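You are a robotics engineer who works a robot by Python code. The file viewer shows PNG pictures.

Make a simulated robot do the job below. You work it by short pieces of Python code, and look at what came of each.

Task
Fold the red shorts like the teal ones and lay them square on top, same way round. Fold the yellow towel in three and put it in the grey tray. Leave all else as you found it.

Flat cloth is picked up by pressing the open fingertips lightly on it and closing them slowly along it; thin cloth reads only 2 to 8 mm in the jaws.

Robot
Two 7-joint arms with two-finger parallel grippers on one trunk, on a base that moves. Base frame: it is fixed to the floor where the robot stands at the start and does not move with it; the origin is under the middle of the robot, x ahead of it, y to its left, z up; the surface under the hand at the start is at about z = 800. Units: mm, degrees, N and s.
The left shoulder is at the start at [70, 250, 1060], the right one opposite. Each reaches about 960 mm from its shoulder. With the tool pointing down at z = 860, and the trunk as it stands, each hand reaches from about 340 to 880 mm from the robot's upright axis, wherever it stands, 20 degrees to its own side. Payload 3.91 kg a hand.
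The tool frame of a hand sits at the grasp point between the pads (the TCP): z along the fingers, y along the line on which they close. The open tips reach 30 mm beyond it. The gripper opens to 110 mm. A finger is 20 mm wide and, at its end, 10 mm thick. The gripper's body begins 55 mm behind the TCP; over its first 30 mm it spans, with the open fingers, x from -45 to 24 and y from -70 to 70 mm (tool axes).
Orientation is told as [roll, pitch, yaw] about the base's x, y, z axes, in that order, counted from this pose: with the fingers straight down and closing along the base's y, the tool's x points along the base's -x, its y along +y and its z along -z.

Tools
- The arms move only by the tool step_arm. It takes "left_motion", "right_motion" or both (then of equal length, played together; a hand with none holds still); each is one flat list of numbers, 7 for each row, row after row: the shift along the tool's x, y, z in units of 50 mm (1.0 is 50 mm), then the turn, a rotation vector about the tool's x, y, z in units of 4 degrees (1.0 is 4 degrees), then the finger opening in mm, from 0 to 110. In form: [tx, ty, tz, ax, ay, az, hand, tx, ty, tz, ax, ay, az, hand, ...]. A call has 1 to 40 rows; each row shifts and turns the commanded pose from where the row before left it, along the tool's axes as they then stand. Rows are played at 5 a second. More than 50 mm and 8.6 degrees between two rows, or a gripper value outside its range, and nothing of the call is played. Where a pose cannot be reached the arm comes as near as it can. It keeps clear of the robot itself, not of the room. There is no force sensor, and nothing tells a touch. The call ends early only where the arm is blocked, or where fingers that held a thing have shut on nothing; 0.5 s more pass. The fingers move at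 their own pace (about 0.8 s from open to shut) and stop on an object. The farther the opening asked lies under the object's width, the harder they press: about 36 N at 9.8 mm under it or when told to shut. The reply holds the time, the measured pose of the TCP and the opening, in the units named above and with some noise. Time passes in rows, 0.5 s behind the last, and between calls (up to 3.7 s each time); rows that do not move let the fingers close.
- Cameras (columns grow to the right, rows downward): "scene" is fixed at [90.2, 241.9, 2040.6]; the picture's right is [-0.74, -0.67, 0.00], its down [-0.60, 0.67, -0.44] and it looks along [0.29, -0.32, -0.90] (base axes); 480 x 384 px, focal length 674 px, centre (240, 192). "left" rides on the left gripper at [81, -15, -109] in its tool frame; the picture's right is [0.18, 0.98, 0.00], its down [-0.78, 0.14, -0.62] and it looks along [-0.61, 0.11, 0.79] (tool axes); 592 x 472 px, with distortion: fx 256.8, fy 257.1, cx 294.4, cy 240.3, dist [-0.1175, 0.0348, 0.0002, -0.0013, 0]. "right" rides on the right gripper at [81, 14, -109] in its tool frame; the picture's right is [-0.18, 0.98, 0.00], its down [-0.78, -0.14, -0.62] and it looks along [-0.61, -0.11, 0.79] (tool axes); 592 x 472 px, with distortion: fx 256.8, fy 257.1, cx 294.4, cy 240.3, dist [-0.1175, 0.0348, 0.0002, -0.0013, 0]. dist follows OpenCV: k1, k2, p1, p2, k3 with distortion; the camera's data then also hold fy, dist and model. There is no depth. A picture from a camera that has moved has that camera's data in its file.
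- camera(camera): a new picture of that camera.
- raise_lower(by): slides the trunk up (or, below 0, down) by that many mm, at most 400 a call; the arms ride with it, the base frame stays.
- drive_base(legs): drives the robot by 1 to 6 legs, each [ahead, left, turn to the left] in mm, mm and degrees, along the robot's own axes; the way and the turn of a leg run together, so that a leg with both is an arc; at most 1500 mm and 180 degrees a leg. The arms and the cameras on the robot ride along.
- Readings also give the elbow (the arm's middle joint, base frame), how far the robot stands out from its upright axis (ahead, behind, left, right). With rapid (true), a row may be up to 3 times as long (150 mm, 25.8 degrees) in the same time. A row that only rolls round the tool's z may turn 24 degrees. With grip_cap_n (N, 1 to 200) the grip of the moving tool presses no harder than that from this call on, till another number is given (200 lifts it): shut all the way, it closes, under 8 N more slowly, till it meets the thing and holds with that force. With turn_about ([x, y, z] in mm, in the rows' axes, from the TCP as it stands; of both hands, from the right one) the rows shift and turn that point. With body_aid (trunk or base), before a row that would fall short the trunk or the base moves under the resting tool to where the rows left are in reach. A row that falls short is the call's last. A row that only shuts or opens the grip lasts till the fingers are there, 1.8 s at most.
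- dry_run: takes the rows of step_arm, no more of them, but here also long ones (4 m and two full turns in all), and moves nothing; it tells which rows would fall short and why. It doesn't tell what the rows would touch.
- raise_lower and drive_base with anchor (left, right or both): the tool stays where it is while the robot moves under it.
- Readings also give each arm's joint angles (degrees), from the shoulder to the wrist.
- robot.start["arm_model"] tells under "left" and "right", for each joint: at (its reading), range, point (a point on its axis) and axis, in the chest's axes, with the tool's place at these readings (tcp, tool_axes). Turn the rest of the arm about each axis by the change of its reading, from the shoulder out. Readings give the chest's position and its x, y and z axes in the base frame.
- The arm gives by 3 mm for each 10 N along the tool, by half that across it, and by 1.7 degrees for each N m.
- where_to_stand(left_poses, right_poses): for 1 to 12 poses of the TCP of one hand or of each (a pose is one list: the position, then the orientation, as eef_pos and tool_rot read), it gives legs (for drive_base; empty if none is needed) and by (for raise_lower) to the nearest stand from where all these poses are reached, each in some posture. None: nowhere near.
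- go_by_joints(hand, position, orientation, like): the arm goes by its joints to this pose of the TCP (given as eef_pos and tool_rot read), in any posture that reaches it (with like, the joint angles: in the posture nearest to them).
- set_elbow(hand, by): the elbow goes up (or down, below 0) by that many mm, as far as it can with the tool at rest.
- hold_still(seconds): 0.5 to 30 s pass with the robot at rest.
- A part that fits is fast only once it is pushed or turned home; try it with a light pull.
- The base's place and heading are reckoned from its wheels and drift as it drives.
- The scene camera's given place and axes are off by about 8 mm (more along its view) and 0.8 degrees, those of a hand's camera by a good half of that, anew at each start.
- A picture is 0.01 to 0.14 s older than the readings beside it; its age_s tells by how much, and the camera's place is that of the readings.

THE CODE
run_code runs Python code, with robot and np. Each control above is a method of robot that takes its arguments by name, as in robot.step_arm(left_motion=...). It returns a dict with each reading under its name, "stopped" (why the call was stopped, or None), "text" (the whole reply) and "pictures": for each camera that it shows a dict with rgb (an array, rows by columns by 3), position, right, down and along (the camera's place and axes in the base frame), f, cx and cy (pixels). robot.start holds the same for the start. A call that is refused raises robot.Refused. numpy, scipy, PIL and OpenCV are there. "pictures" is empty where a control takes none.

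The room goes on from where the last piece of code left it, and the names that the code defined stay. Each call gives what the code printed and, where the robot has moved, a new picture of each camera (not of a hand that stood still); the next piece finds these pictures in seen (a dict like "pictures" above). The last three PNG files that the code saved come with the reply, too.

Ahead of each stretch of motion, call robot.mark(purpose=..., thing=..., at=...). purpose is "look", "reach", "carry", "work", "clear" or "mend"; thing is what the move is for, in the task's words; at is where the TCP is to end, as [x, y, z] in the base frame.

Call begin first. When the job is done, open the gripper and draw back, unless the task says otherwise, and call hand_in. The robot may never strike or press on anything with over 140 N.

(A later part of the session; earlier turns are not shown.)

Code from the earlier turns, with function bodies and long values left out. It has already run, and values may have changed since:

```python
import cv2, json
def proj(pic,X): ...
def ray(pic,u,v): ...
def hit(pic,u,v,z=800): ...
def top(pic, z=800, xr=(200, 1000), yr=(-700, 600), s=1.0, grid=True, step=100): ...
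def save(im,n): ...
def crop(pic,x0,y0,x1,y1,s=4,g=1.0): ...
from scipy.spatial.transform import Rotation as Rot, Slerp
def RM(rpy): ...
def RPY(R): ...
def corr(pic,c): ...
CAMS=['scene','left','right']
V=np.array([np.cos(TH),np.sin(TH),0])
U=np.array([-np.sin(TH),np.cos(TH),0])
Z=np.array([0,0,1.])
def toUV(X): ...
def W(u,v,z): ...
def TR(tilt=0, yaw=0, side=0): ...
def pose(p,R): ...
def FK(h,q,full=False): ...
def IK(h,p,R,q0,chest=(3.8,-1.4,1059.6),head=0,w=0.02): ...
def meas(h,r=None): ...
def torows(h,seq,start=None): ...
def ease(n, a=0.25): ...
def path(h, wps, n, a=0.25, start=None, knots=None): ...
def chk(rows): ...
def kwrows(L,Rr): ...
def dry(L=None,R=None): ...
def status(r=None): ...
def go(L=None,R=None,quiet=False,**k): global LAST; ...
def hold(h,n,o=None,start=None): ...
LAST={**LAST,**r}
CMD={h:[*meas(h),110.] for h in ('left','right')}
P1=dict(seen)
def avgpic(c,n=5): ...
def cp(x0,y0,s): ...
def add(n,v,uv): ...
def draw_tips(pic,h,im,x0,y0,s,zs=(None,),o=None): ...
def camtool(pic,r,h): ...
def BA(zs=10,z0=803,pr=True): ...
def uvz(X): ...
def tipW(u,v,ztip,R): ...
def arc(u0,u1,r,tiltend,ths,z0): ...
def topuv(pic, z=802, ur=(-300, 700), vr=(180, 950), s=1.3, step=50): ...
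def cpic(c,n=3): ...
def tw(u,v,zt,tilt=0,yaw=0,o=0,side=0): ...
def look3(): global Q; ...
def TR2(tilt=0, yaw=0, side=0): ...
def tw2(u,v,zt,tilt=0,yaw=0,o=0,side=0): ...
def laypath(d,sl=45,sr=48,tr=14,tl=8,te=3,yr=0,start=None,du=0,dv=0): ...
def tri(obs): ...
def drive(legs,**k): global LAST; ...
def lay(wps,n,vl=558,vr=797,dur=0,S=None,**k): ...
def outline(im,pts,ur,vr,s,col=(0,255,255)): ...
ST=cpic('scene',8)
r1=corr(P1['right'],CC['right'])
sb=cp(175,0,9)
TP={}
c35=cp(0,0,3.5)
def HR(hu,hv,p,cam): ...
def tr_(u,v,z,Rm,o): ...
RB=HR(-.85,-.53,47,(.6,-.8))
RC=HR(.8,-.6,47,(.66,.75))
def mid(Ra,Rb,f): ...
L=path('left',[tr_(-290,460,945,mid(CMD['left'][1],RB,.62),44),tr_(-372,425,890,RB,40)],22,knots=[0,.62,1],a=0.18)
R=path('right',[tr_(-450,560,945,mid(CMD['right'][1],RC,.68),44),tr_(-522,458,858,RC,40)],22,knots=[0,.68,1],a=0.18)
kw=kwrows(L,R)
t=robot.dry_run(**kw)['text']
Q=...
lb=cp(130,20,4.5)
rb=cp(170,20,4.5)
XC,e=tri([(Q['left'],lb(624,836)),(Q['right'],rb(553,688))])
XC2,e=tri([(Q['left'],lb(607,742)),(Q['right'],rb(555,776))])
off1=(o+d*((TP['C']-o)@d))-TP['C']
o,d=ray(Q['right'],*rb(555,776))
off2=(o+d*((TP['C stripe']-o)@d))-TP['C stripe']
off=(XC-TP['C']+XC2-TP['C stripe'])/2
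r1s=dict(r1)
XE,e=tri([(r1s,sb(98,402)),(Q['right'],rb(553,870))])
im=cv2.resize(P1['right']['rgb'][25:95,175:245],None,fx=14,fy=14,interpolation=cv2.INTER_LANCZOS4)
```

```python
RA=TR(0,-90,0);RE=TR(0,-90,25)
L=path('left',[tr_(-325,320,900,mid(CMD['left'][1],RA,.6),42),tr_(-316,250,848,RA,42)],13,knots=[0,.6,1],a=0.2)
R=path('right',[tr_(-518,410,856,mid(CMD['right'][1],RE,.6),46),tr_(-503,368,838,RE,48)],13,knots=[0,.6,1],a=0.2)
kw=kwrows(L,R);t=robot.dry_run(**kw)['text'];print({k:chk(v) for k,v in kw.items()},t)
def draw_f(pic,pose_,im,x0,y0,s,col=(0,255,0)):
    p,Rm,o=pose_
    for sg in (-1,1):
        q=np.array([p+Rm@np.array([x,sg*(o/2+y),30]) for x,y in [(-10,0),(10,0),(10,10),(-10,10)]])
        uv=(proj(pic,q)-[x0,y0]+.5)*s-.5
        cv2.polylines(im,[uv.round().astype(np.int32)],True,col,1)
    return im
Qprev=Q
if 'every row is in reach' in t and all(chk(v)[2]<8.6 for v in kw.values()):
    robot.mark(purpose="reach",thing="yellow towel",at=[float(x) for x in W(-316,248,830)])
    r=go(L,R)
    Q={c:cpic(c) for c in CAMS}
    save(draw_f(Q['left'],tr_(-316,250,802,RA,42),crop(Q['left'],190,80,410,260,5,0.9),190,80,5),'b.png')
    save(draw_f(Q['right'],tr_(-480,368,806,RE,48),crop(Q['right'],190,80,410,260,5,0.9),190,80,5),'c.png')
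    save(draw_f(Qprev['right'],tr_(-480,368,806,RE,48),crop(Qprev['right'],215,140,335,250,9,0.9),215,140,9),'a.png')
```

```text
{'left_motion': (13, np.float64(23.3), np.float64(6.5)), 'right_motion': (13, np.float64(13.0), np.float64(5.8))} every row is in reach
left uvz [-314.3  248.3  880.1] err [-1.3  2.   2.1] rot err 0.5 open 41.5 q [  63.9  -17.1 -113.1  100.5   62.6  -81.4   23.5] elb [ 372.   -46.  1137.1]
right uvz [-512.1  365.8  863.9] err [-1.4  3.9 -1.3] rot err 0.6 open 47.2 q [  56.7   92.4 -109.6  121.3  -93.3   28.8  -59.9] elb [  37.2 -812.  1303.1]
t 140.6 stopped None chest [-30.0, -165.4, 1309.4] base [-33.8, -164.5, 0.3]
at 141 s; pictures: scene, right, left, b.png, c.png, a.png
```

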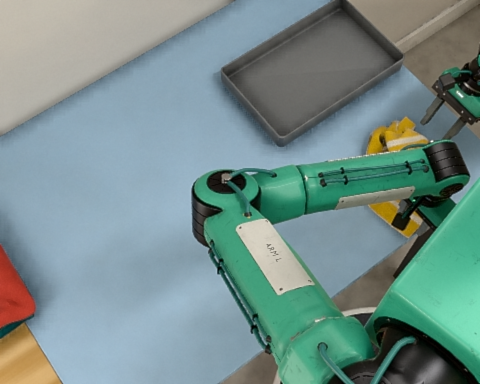

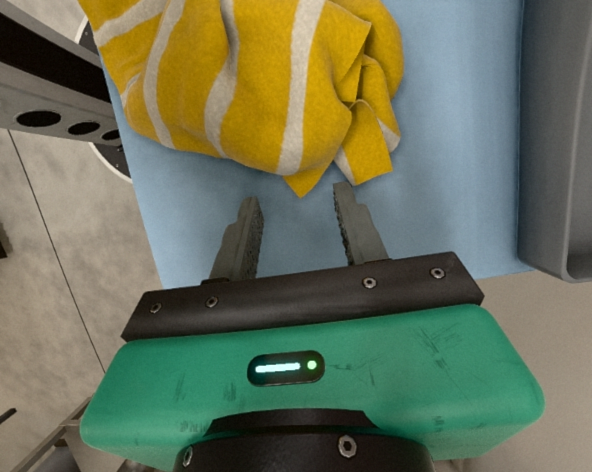

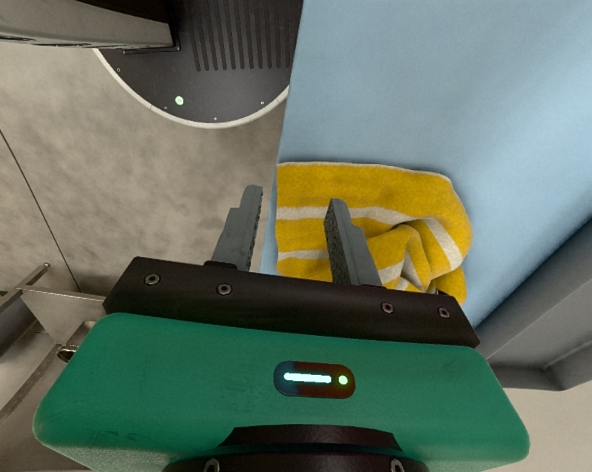

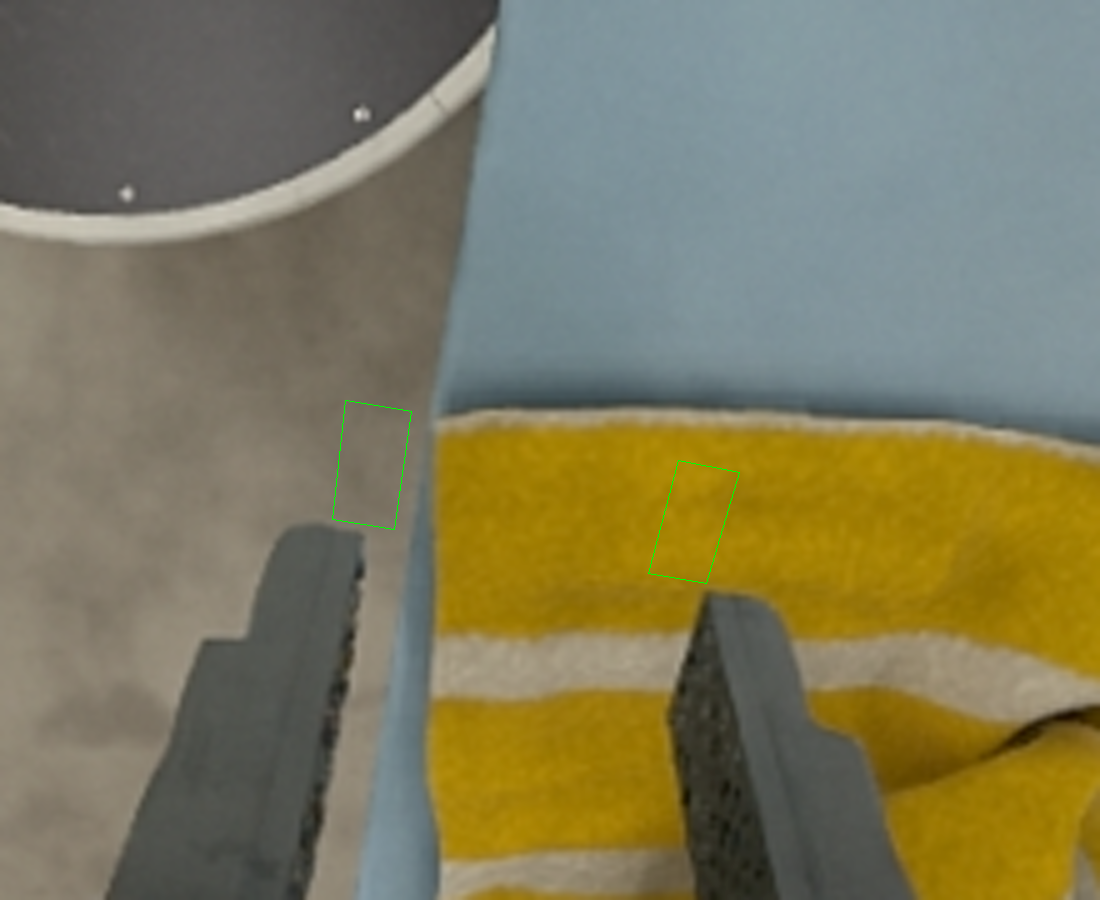

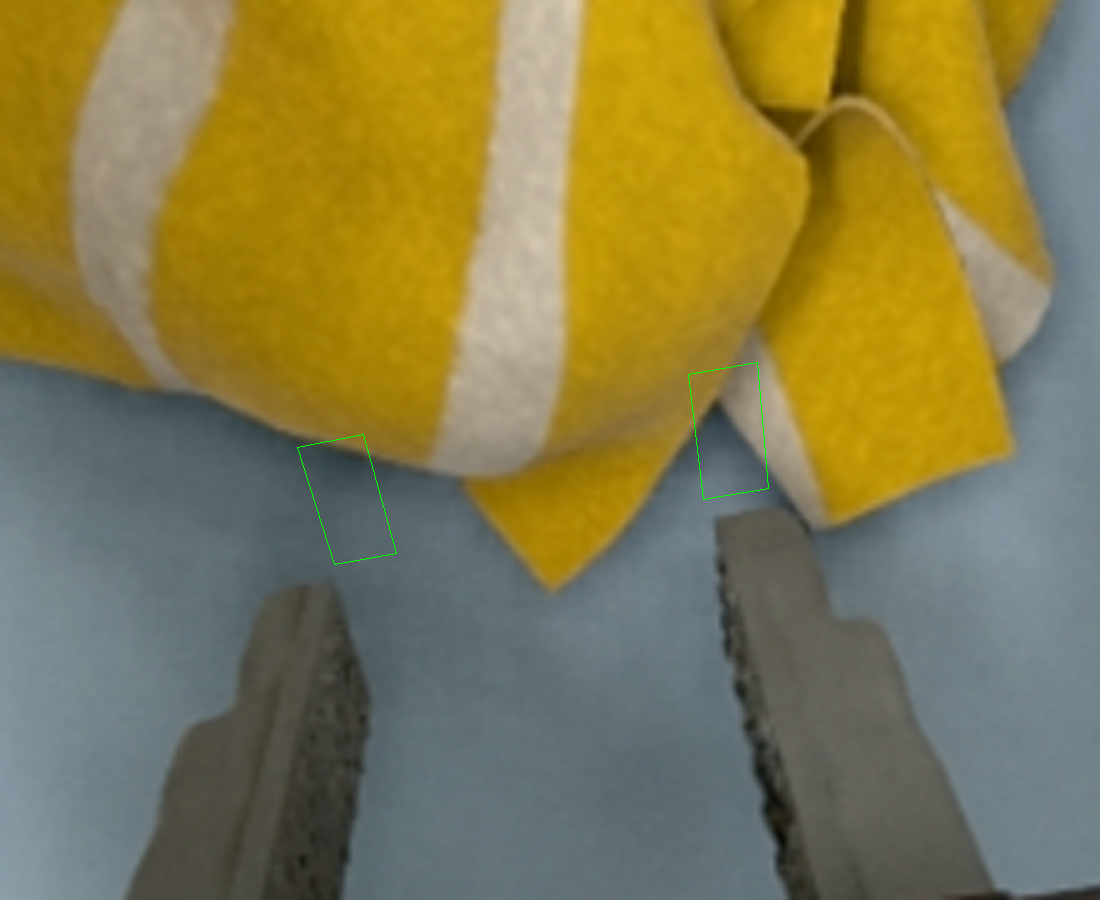

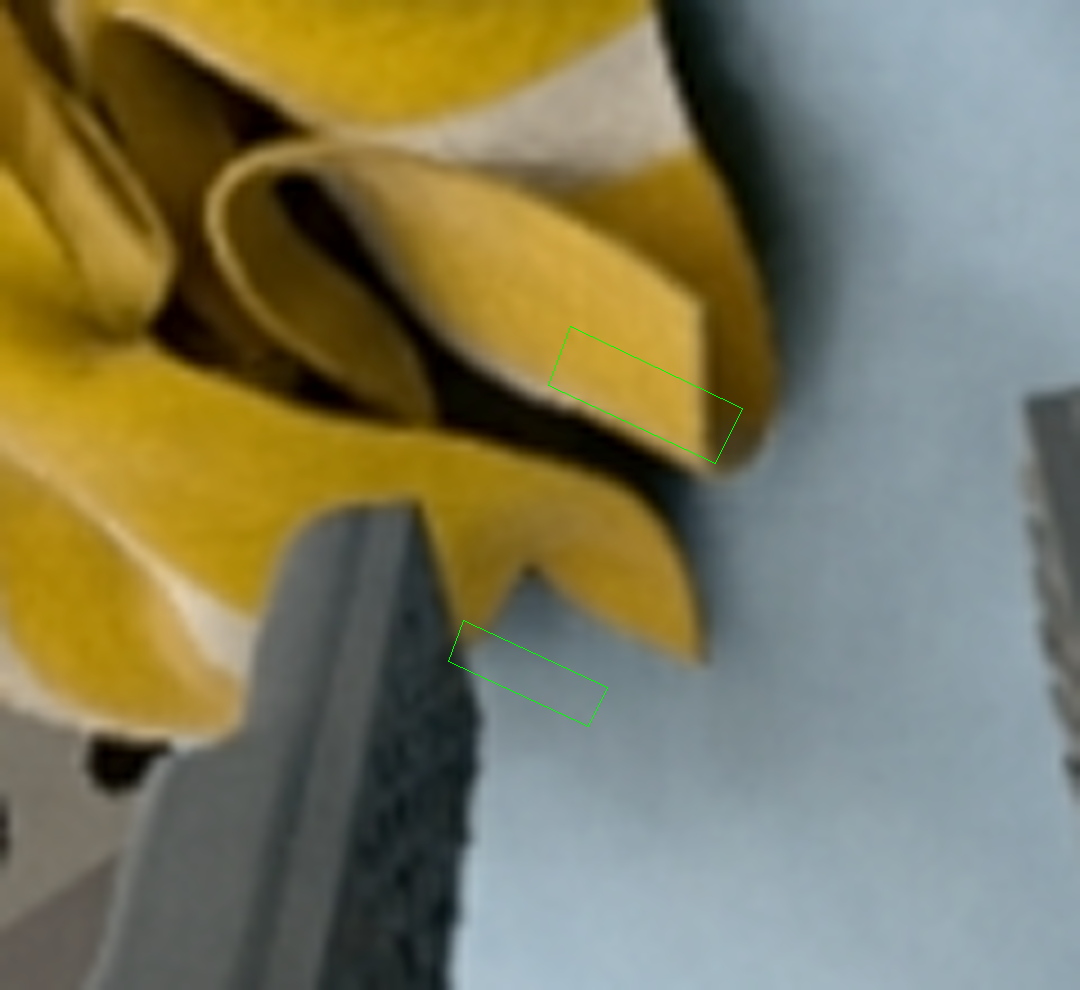

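```python
L=path('left',[tr_(-320,261,812,RA,44),tr_(-320,262,797,RA,44)],8,knots=[0,.62,1])
R=path('right',[tr_(-486,367,815,RE,41),tr_(-481,367,805.5,RE,40)],8,knots=[0,.62,1])
r=go(L,R)
Q={c:cpic(c,2) for c in ('left','right')}
save(crop(Q['left'],210,120,390,260,5,0.9),'b.png');save(crop(Q['right'],210,120,390,260,5,0.9),'c.png')
```

```text
left uvz [-318.7  260.3  829.7] err [-1.4  1.6  2.7] rot err 0.3 open 43.5 q [  57.7  -16.  -114.5   93.7   57.5  -79.6   18.3] elb [ 352.9  -38.1 1099.2]
right uvz [-490.4  365.5  832.6] err [-0.9  3.5 -0.1] rot err 0.5 open 40.2 q [  54.4   86.7 -111.   119.2 -100.7   24.9  -51.8] elb [  69.  -810.1 1279. ]
t 142.8 stopped None chest [-30.1, -164.9, 1308.9] base [-33.8, -164.5, 0.3]
at 143 s; pictures: scene, right, left, b.png, c.png
```

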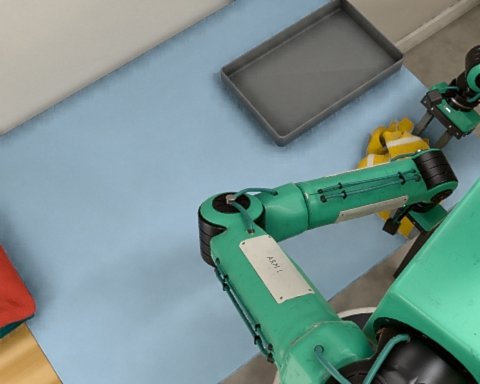

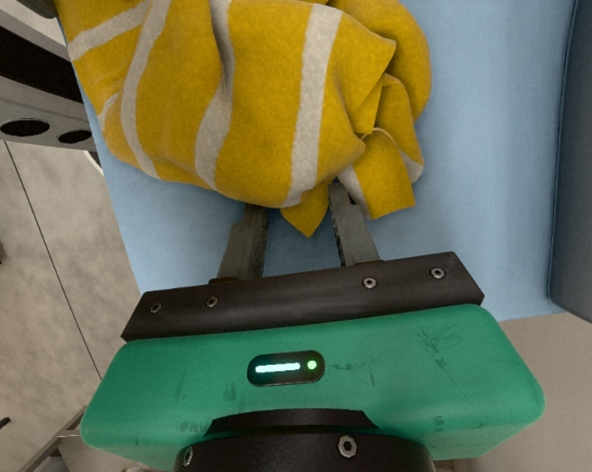

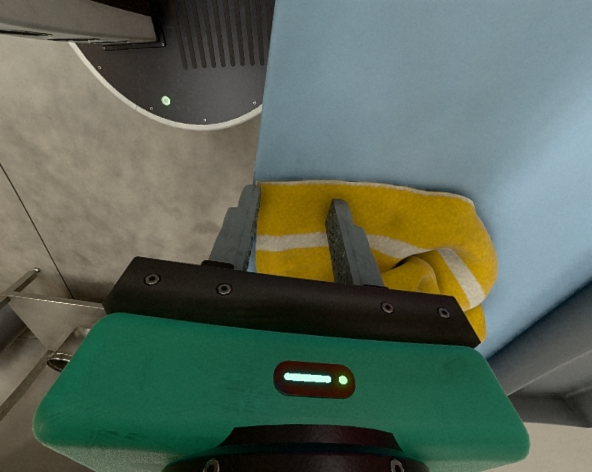

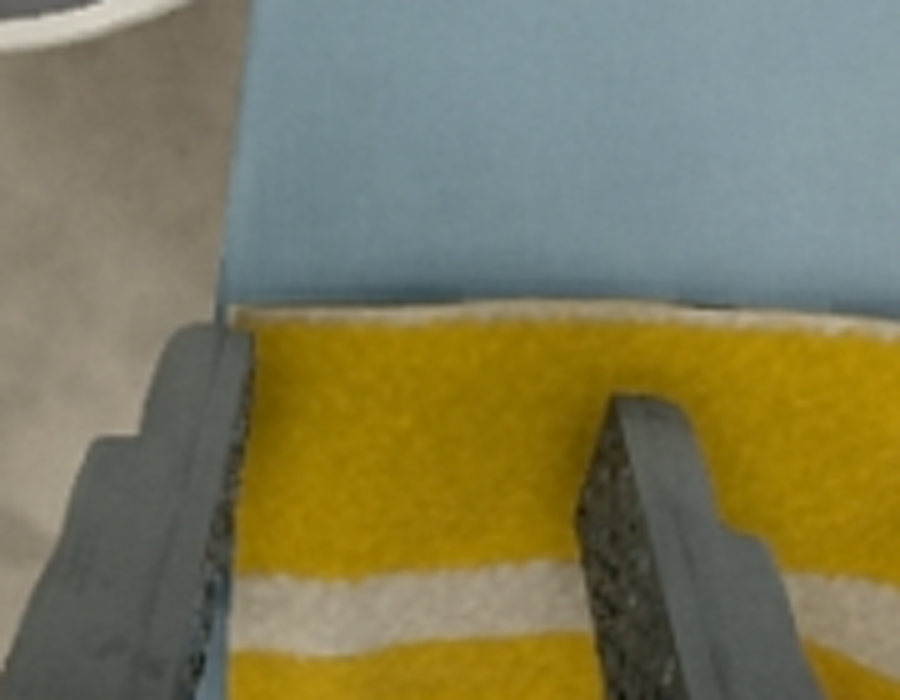

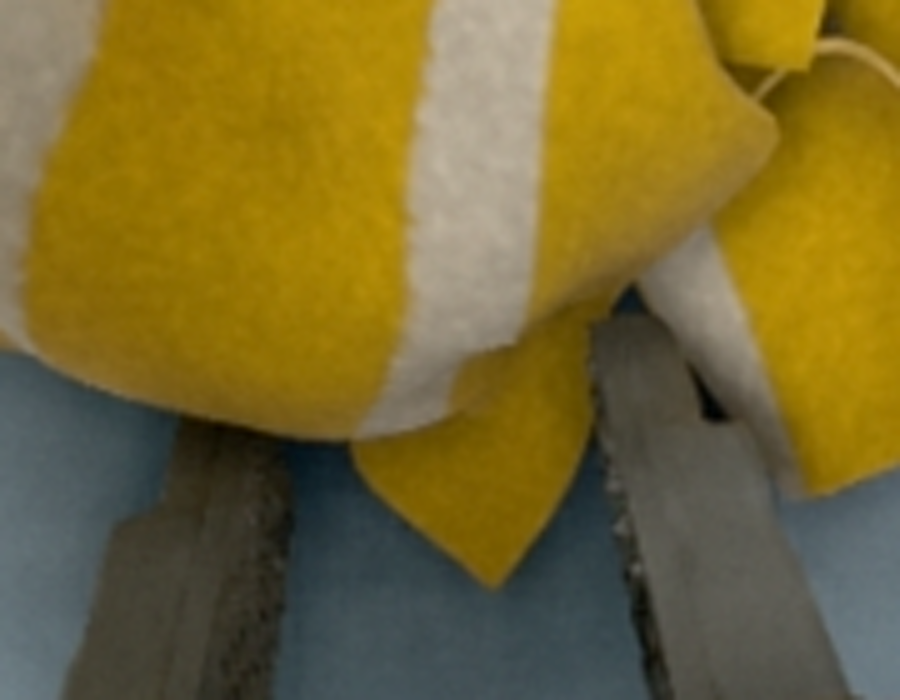

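```python
L=[tr_(-320,262,794.5,RA,44)];L+=hold('left',9,0,start=L[-1])
R=[tr_(-481,368,805.5,RE,38)];R+=hold('right',9,0,start=R[-1])
r=go(L,R)
Q={c:cpic(c,2) for c in ('left','right')}
save(crop(Q['left'],210,120,390,260,5,0.9),'b.png');save(crop(Q['right'],210,120,390,260,5,0.9),'c.png')
```

```text
STOPPED clock: 152.2
left_eef_pos: [193.1, -364.0, 830.0]
left_tool_rot: [-0.1, 0.2, -101.2]
left_opening: 5.4
left_joint angles: [57.7, -16.0, -114.4, 93.7, 57.5, -79.7, 18.1]
left_elbow: [352.9, -38.1, 1099.2]
right_eef_pos: [263.2, -552.8, 832.8]
right_tool_rot: [0.5, 25.0, -101.2]
right_opening: 4.6
right_joint angles: [54.2, 86.7, -110.7, 119.2, -100.5, 24.9, -52.5]
right_elbow: [68.1, -810.0, 1279.0]
left joints allow a turn about the tool's z of: [80.0, -150.0]
right joints allow a turn about the tool's z of: [220.0, -120.0]
trunk travel left (down, up): [-744.0, 196.0]
robot x, y, heading: [-33.7, -164.5, 0.3]
stands out: [470.0, 290.0, 320.0, 720.0]
chest position: [-29.2, -165.1, 1308.7]
chest axes: [[1.0, 0.0025, -0.0024], [-0.0025, 1.0, 0.0027], [0.0025, -0.0027, 1.0]]
stopped in row 9 (left hand): the held thing left the tool; the commanded pose is now the measured one
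left uvz [-319.1  260.7  830. ] err [-1.1  1.1  5.5] rot err 0.2 open 5.4 q [  57.7  -16.  -114.4   93.7   57.5  -79.7   18.1] elb [ 352.9  -38.1 1099.2]
right uvz [-490.5  366.4  832.8] err [-0.9  3.4  0.1] rot err 0.5 open 4.6 q [  54.2   86.7 -110.7  119.2 -100.5   24.9  -52.5] elb [  68.1 -810.  1279. ]
t 152.2 stopped stopped in row 9 (left hand): the held thing left the tool; the commanded pose is now the measured one chest [-29.2, -165.1, 1308.7] base [-33.7, -164.5, 0.3]
at 152 s; pictures: scene, right, left, b.png, c.png
```

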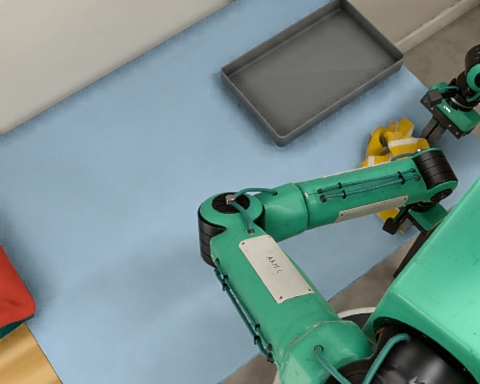

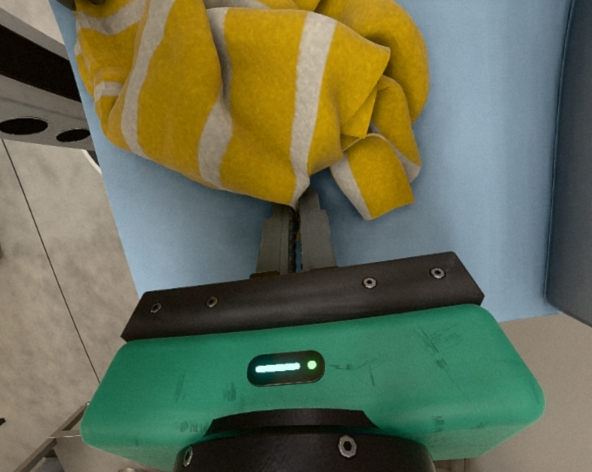

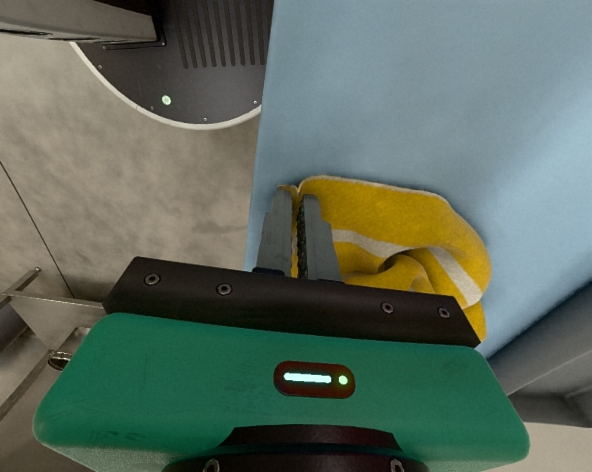

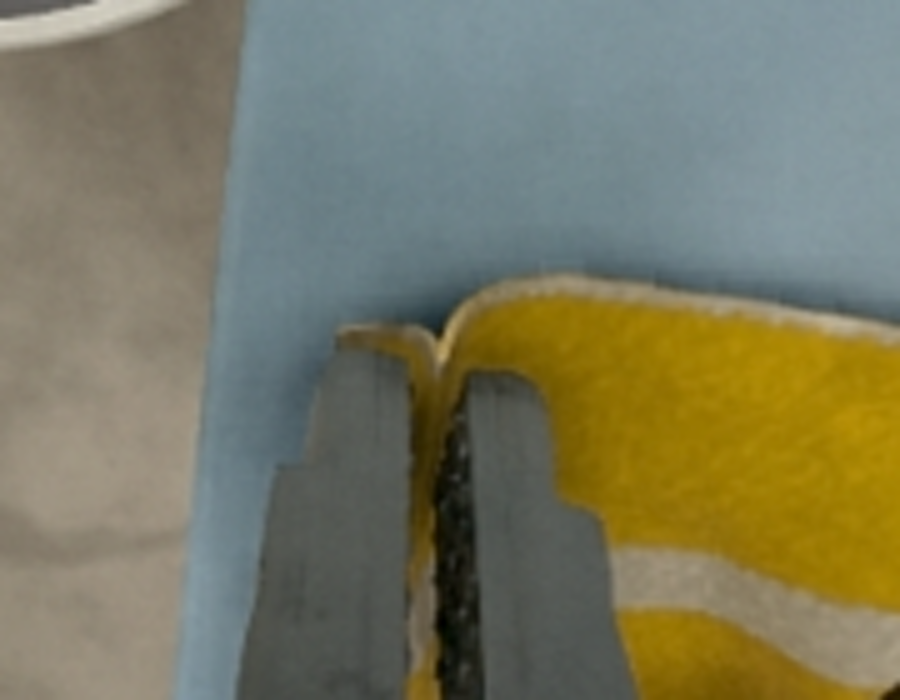

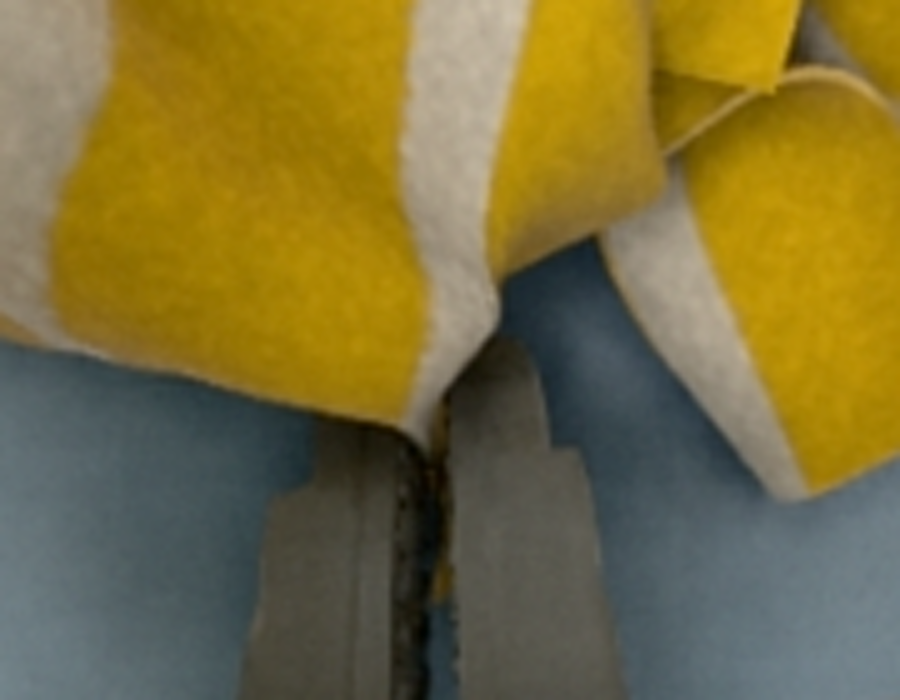

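```python
CMD={h:[*meas(h),0.] for h in ('left','right')}
r=go(hold('left',2),hold('right',2))
```

```text
left uvz [-319.1  261.1  829.9] err [ 0.4 -0.1 -0.1] rot err 0.1 open 2.5 q [  57.6  -16.  -114.3   93.5   57.6  -79.7   18. ] elb [ 352.9  -38.1 1099.2]
right uvz [-490.2  365.8  833.1] err [-0.5  0.4  0.3] rot err 0.1 open 3.0 q [  54.2   86.7 -110.7  119.2 -100.4   24.9  -52.6] elb [  68.1 -810.  1279. ]
t 153.0 stopped None chest [-29.5, -164.9, 1308.9] base [-33.8, -164.5, 0.3]
at 153 s; pictures: scene
```

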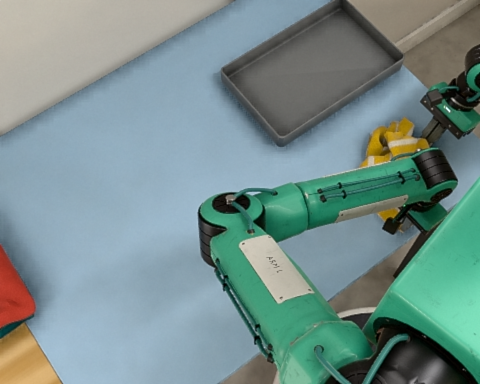

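```python
HL=TR(0,-90,0);HRr=TR(0,-90,20)
L=path('left',[tr_(-280,335,990,TR(0,-95,0),0),tr_(-105,430,1240,HL,0),tr_(85,520,1330,HL,0)],28,knots=[0,.27,.68,1],a=0.2)
R=path('right',[tr_(-465,400,995,TR(0,-95,25),0),tr_(-312,450,1240,HRr,0),tr_(-128,520,1330,HRr,0)],28,knots=[0,.27,.68,1],a=0.2)
kw=kwrows(L,R);t=robot.dry_run(**kw)['text'];print({k:chk(v) for k,v in kw.items()},t)
if 'every row is in reach' in t:
    robot.mark(purpose="work",thing="yellow towel",at=[float(x) for x in L[-1][0]])
    r=go(L,R)
    Q={c:cpic(c) for c in CAMS}
    save(crop(Q['scene'],60,0,420,330,3.5,0.9),'a.png')
```

```text
{'left_motion': (28, np.float64(35.2), np.float64(0.8)), 'right_motion': (28, np.float64(33.1), np.float64(0.8))} every row is in reach
left uvz [  86.1  518.7 1359.6] err [-1.1  1.3 -0.4] rot err 0.2 open 2.5 q [ 115.    34.   -87.7   95.1  112.3 -103.8  -37.1] elb [ 346.9  296.  1456. ]
right uvz [-138.3  519.4 1357.4] err [-0.6  0.1 -0.8] rot err 0.2 open 3.0 q [103.1  35.4 -70.6 106.2 -70.6  92.2  -2. ] elb [ 365.2 -627.  1392.8]
t 159.8 stopped None chest [-27.2, -161.8, 1309.8] base [-33.8, -164.5, 0.3]
at 160 s; pictures: scene, right, left, a.png
```

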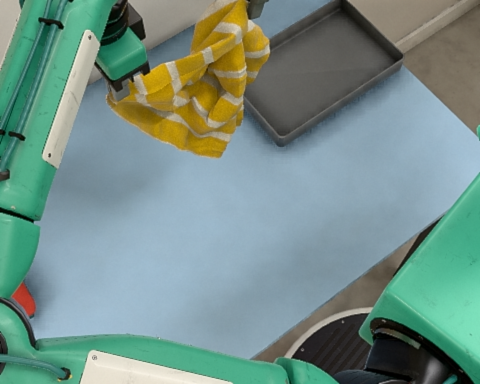

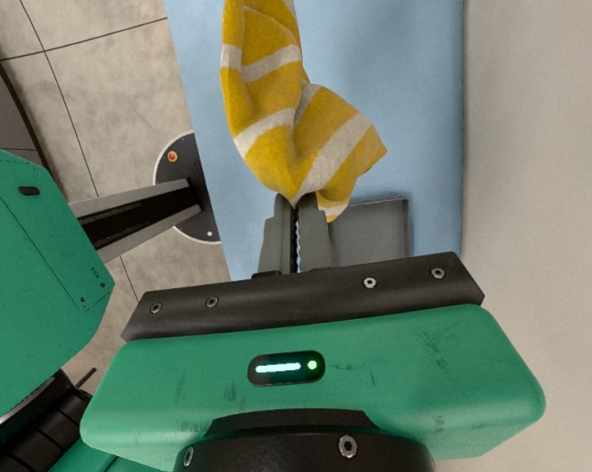

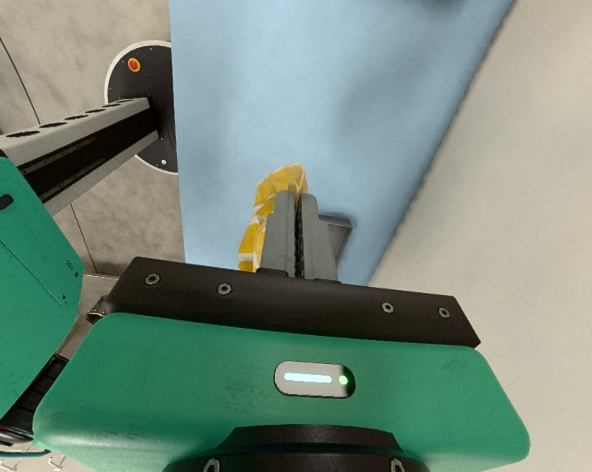

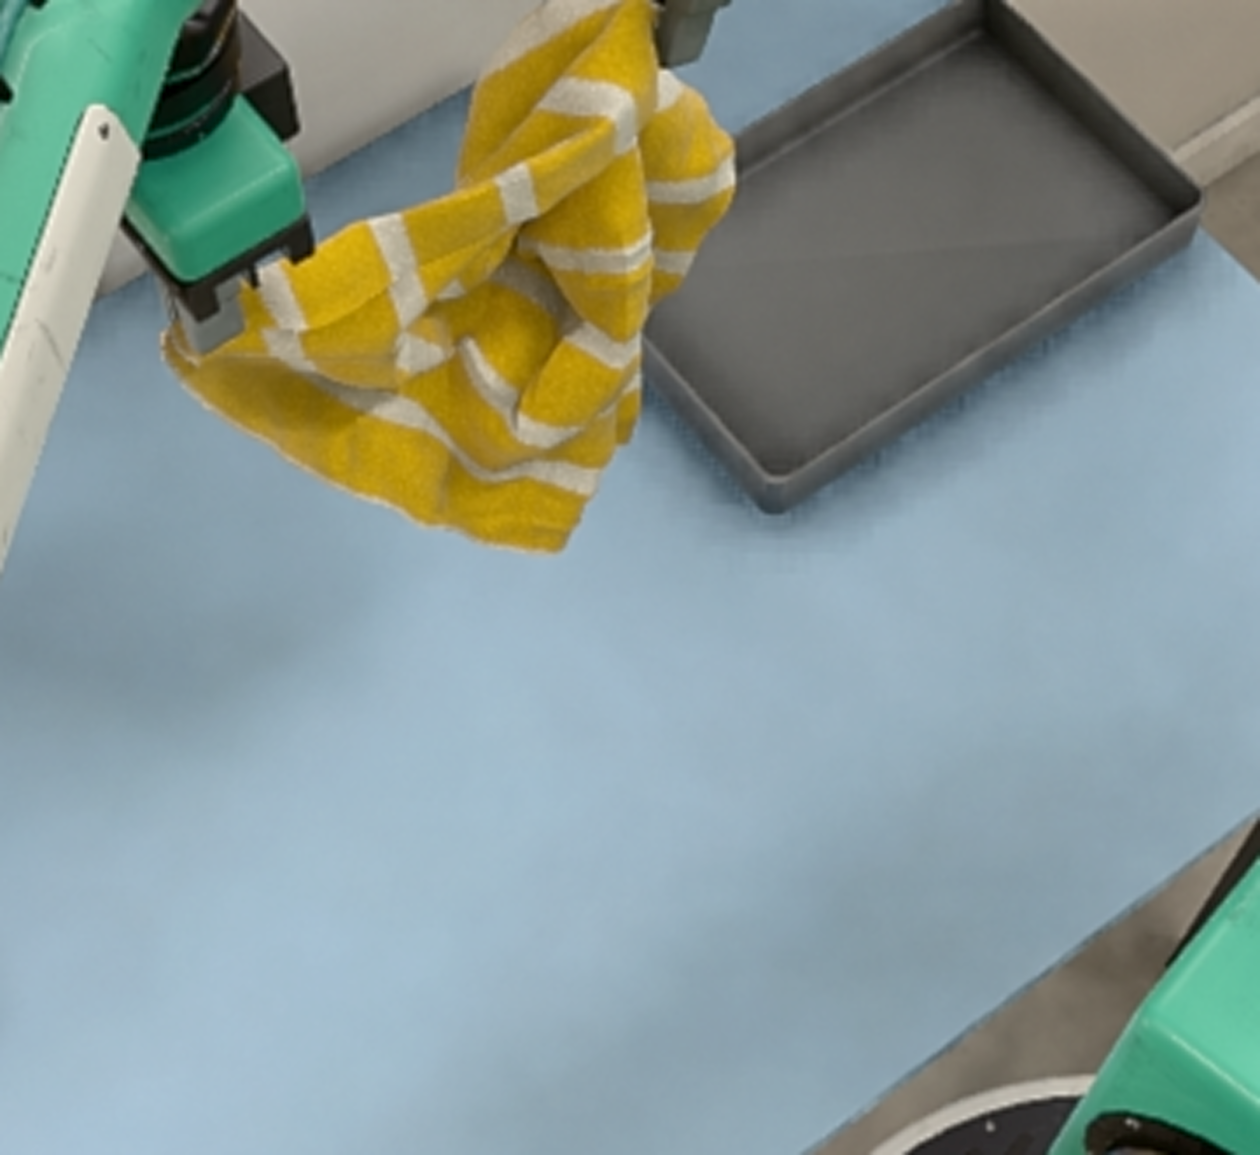

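```python
Q={c:cpic(c,5) for c in CAMS}
save(cv2.resize(Q['scene']['rgb'][0:170,95:285],None,fx=7.5,fy=7.5,interpolation=cv2.INTER_LANCZOS4),'a.png')
save(cv2.resize(Q['right']['rgb'][0:240,200:400],None,fx=5.5,fy=5.5,interpolation=cv2.INTER_LANCZOS4),'b.png')
save(cv2.resize(Q['left']['rgb'][150:280,220:340],None,fx=8,fy=8,interpolation=cv2.INTER_LANCZOS4),'c.png')
```

```text
at 160 s; pictures: a.png, b.png, c.png
```

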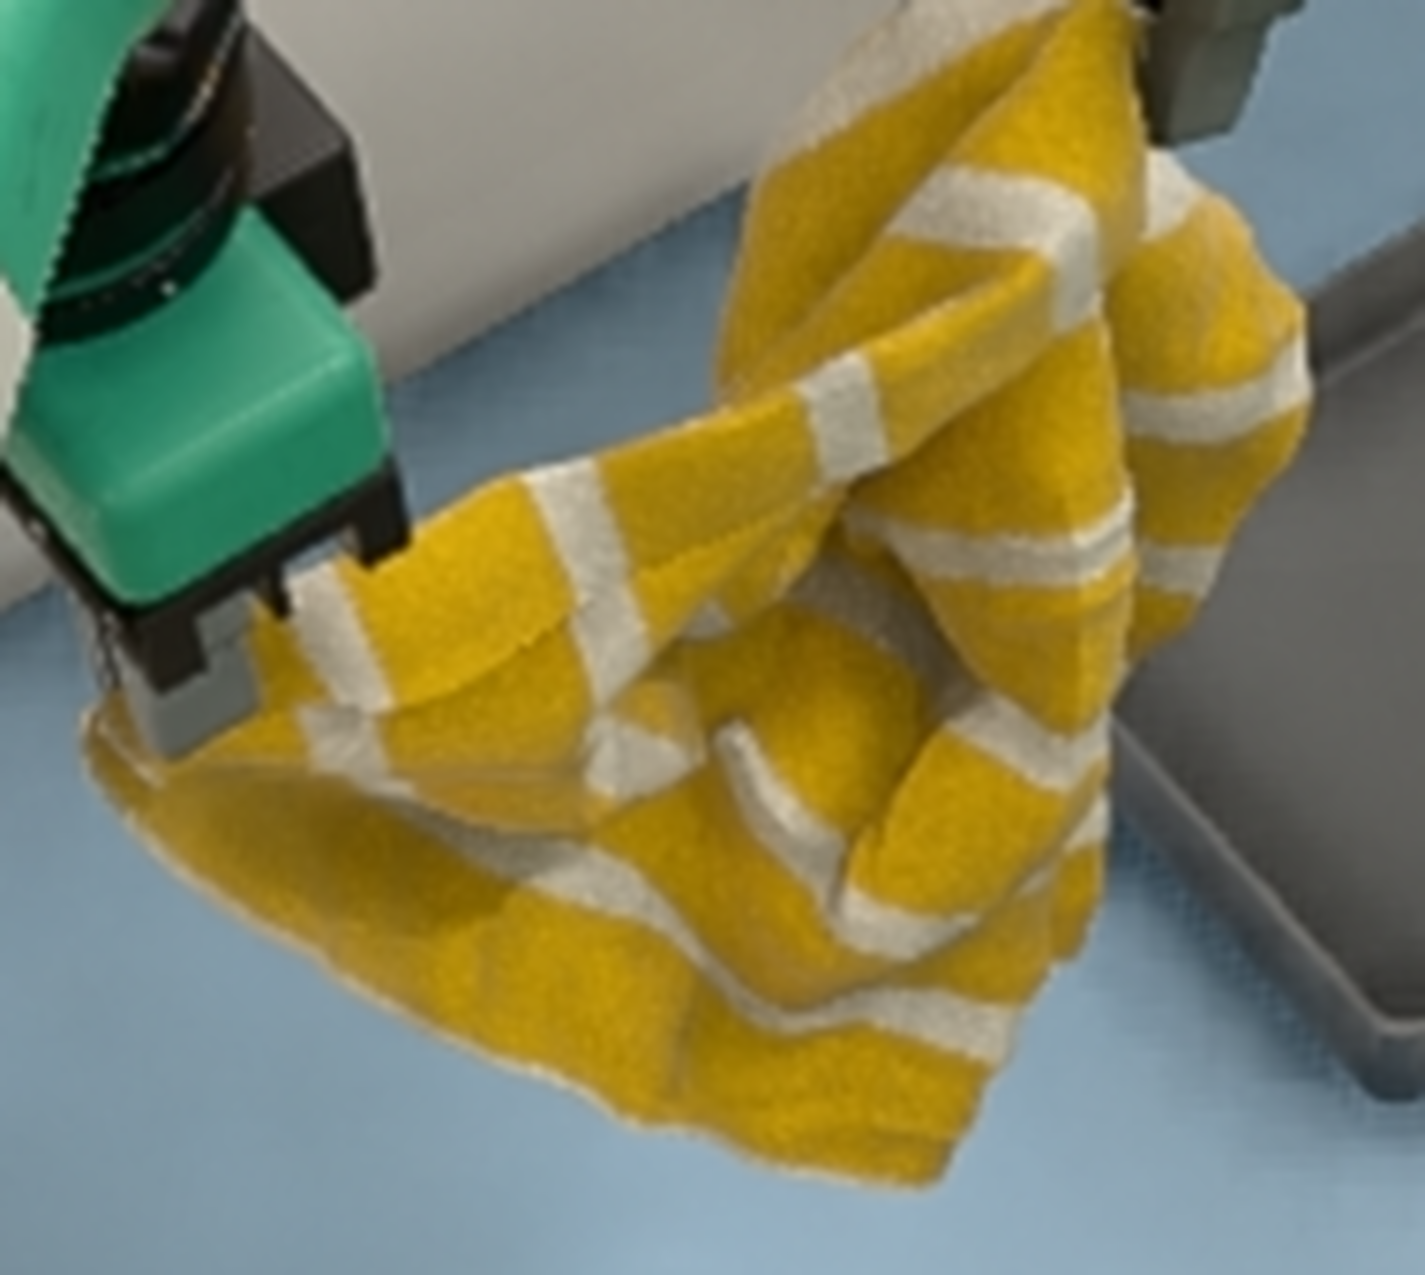

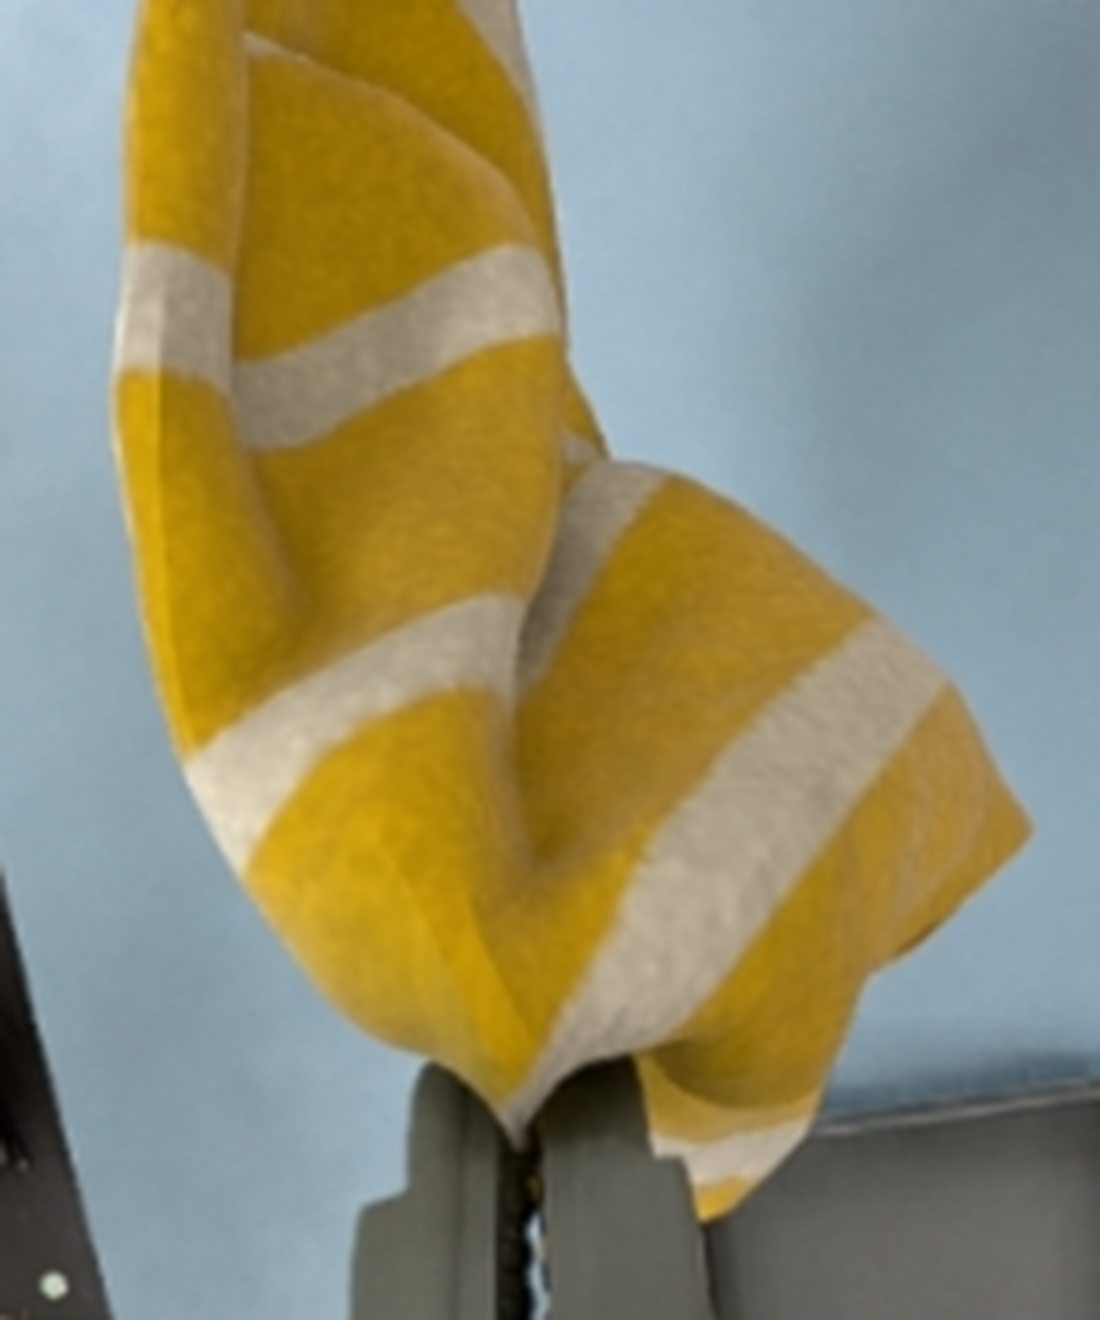

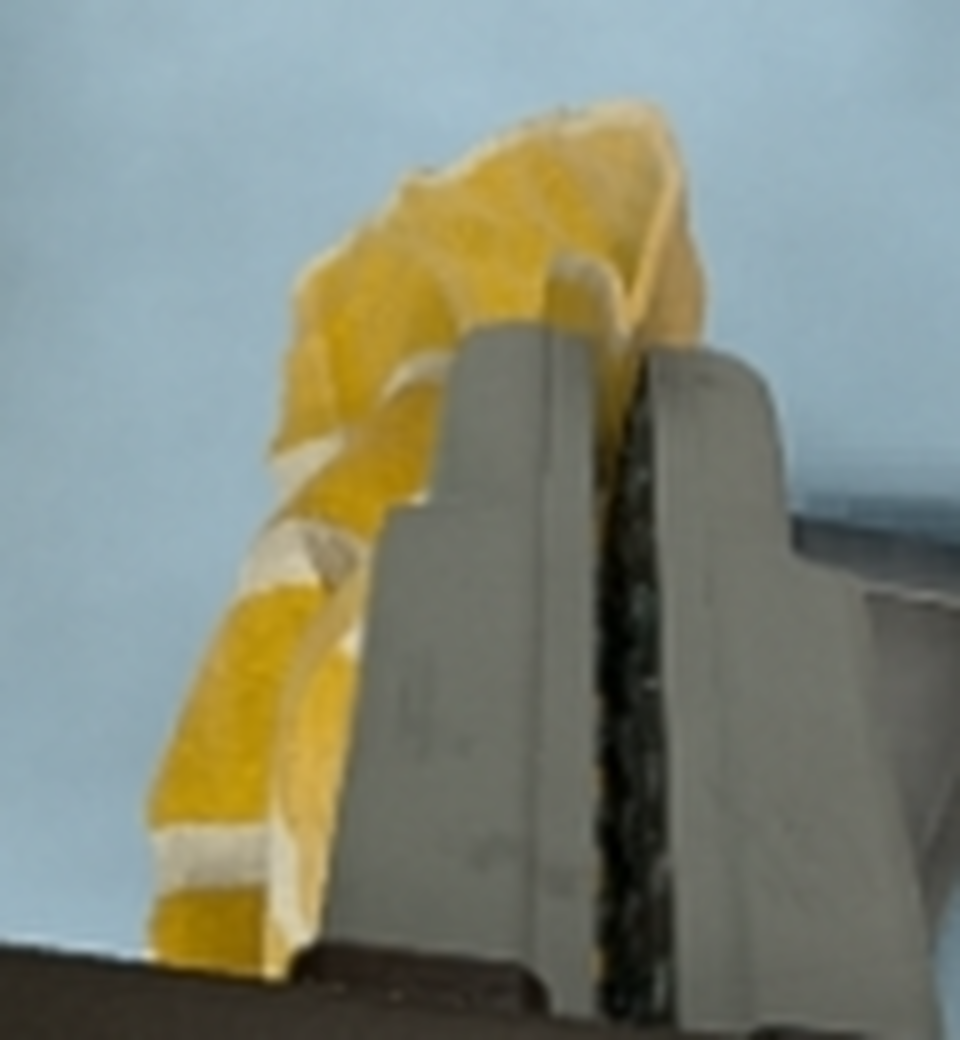

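```python
sa=cp(95,0,7.5);rb=cp(200,0,5.5);lb=cp(220,150,8)
for nm,obs in {
'bottom corner':[(Q['scene'],sa(935,1185)),(Q['left'],lb(295,292))],
'bottom stripe1':[(Q['scene'],sa(1002,1062)),(Q['left'],lb(272,458))],
'edge bump':[(Q['scene'],sa(640,1122)),(Q['left'],lb(410,175))],
'ridge stripe4':[(Q['scene'],sa(1075,325)),(Q['right'],rb(188,765))],
'ridge stripe3':[(Q['scene'],sa(825,485)),(Q['right'],rb(125,245))],
'stripe4 far':[(Q['scene'],sa(905,210)),(Q['right'],rb(520,600))],
'right low':[(Q['scene'],sa(1305,340)),(Q['right'],rb(700,1200))],
}.items():
    X,e=tri(obs);print(nm,uvz(X),e)
for h in ('left','right'):
    p,Rm=meas(h);print(h,proj(Q['scene'],p+Rm[:,2]*30))
# where a straight hanging edge would show
for z in (1230,1130,1030,930): print(z,(proj(Q['scene'],W(97,520,z))-[95,0])*7.5,(proj(Q['scene'],W(-150,520,z))-[95,0])*7.5)
```

```text
bottom corner [ -35.4  476.3 1073.9] [3.1, 3.1]
bottom stripe1 [ -55.9  477.4 1106.4] [2.1, 2.1]
edge bump [  22.2  497.7 1135.6] [2.3, 2.3]
ridge stripe4 [ -82.6  487.5 1328.7] [1.3, 1.3]
ridge stripe3 [ -28.6  490.7 1323.6] [2.4, 2.4]
stripe4 far [ -73.1  526.5 1329.4] [2.0, 2.0]
right low [-179.   539.4 1194.7] [4.1, 4.1]
left [116.6  91.3]
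right [249.5  11.4]
1230 [ 195.7 1010.7] [1235.6  365.5]
1130 [ 271.7 1258.4] [1221.9  651.4]
1030 [ 335.5 1466.4] [1210.3  894. ]
930 [ 389.8 1643.6] [1200.3 1102.5]
at 160 s; pictures: none, as the robot has not moved
```

```python
def seq_rot(h,wps,n,**k): return path(h,wps,n,**k)
HLn=TR(0,85,-30)
RS=TR(0,-90,78)
Lw=[tr_(85,520,1340,TR(0,-70,0),0),tr_(88,520,1365,TR(0,5,-12),0),tr_(90,520,1380,HLn,0)]
L=hold('left',3)+path('left',Lw,26,knots=[0,.115,.55,1],a=0.1)
R=hold('right',3,50)
R+=path('right',[tr_(-175,520,1345,TR(0,-90,30),60),tr_(-225,520,1230,TR(0,-90,58),60),tr_(-165,520,1105,RS,60)],26,start=R[-1],a=0.2)
kw=kwrows(L,R);t=robot.dry_run(**kw)['text'];print({k:chk(v) for k,v in kw.items()},t)
if 'every row is in reach' in t and all(chk(v)[2]<8.6 for v in kw.values()):
    robot.mark(purpose="mend",thing="yellow towel",at=[float(x) for x in R[-1][0]])
    r=go(L,R)
    Q={c:cpic(c) for c in CAMS}
    save(crop(Q['scene'],40,0,340,300,4,0.9),'a.png')
```

```text
{'left_motion': (29, np.float64(3.7), np.float64(7.6)), 'right_motion': (29, np.float64(19.2), np.float64(3.1))} every row is in reach
left uvz [ 106.3  518.1 1405.3] err [-1.6  1.6 -0.7] rot err 0.4 open 2.5 q [ 129.    42.8 -106.9   90.9  142.4  -82.1  120.7] elb [ 278.2  346.9 1496.9]
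right uvz [-194.   518.9 1110.3] err [-1.   0.6 -0.9] rot err 0.2 open 58.7 q [ 41.5  60.8 -57.6 118.8 -49.7  29.5 -67.7] elb [ 186.1 -752.  1159.2]
t 166.8 stopped None chest [-28.3, -161.9, 1308.5] base [-33.8, -164.5, 0.3]
at 167 s; pictures: scene, right, left, a.png
```

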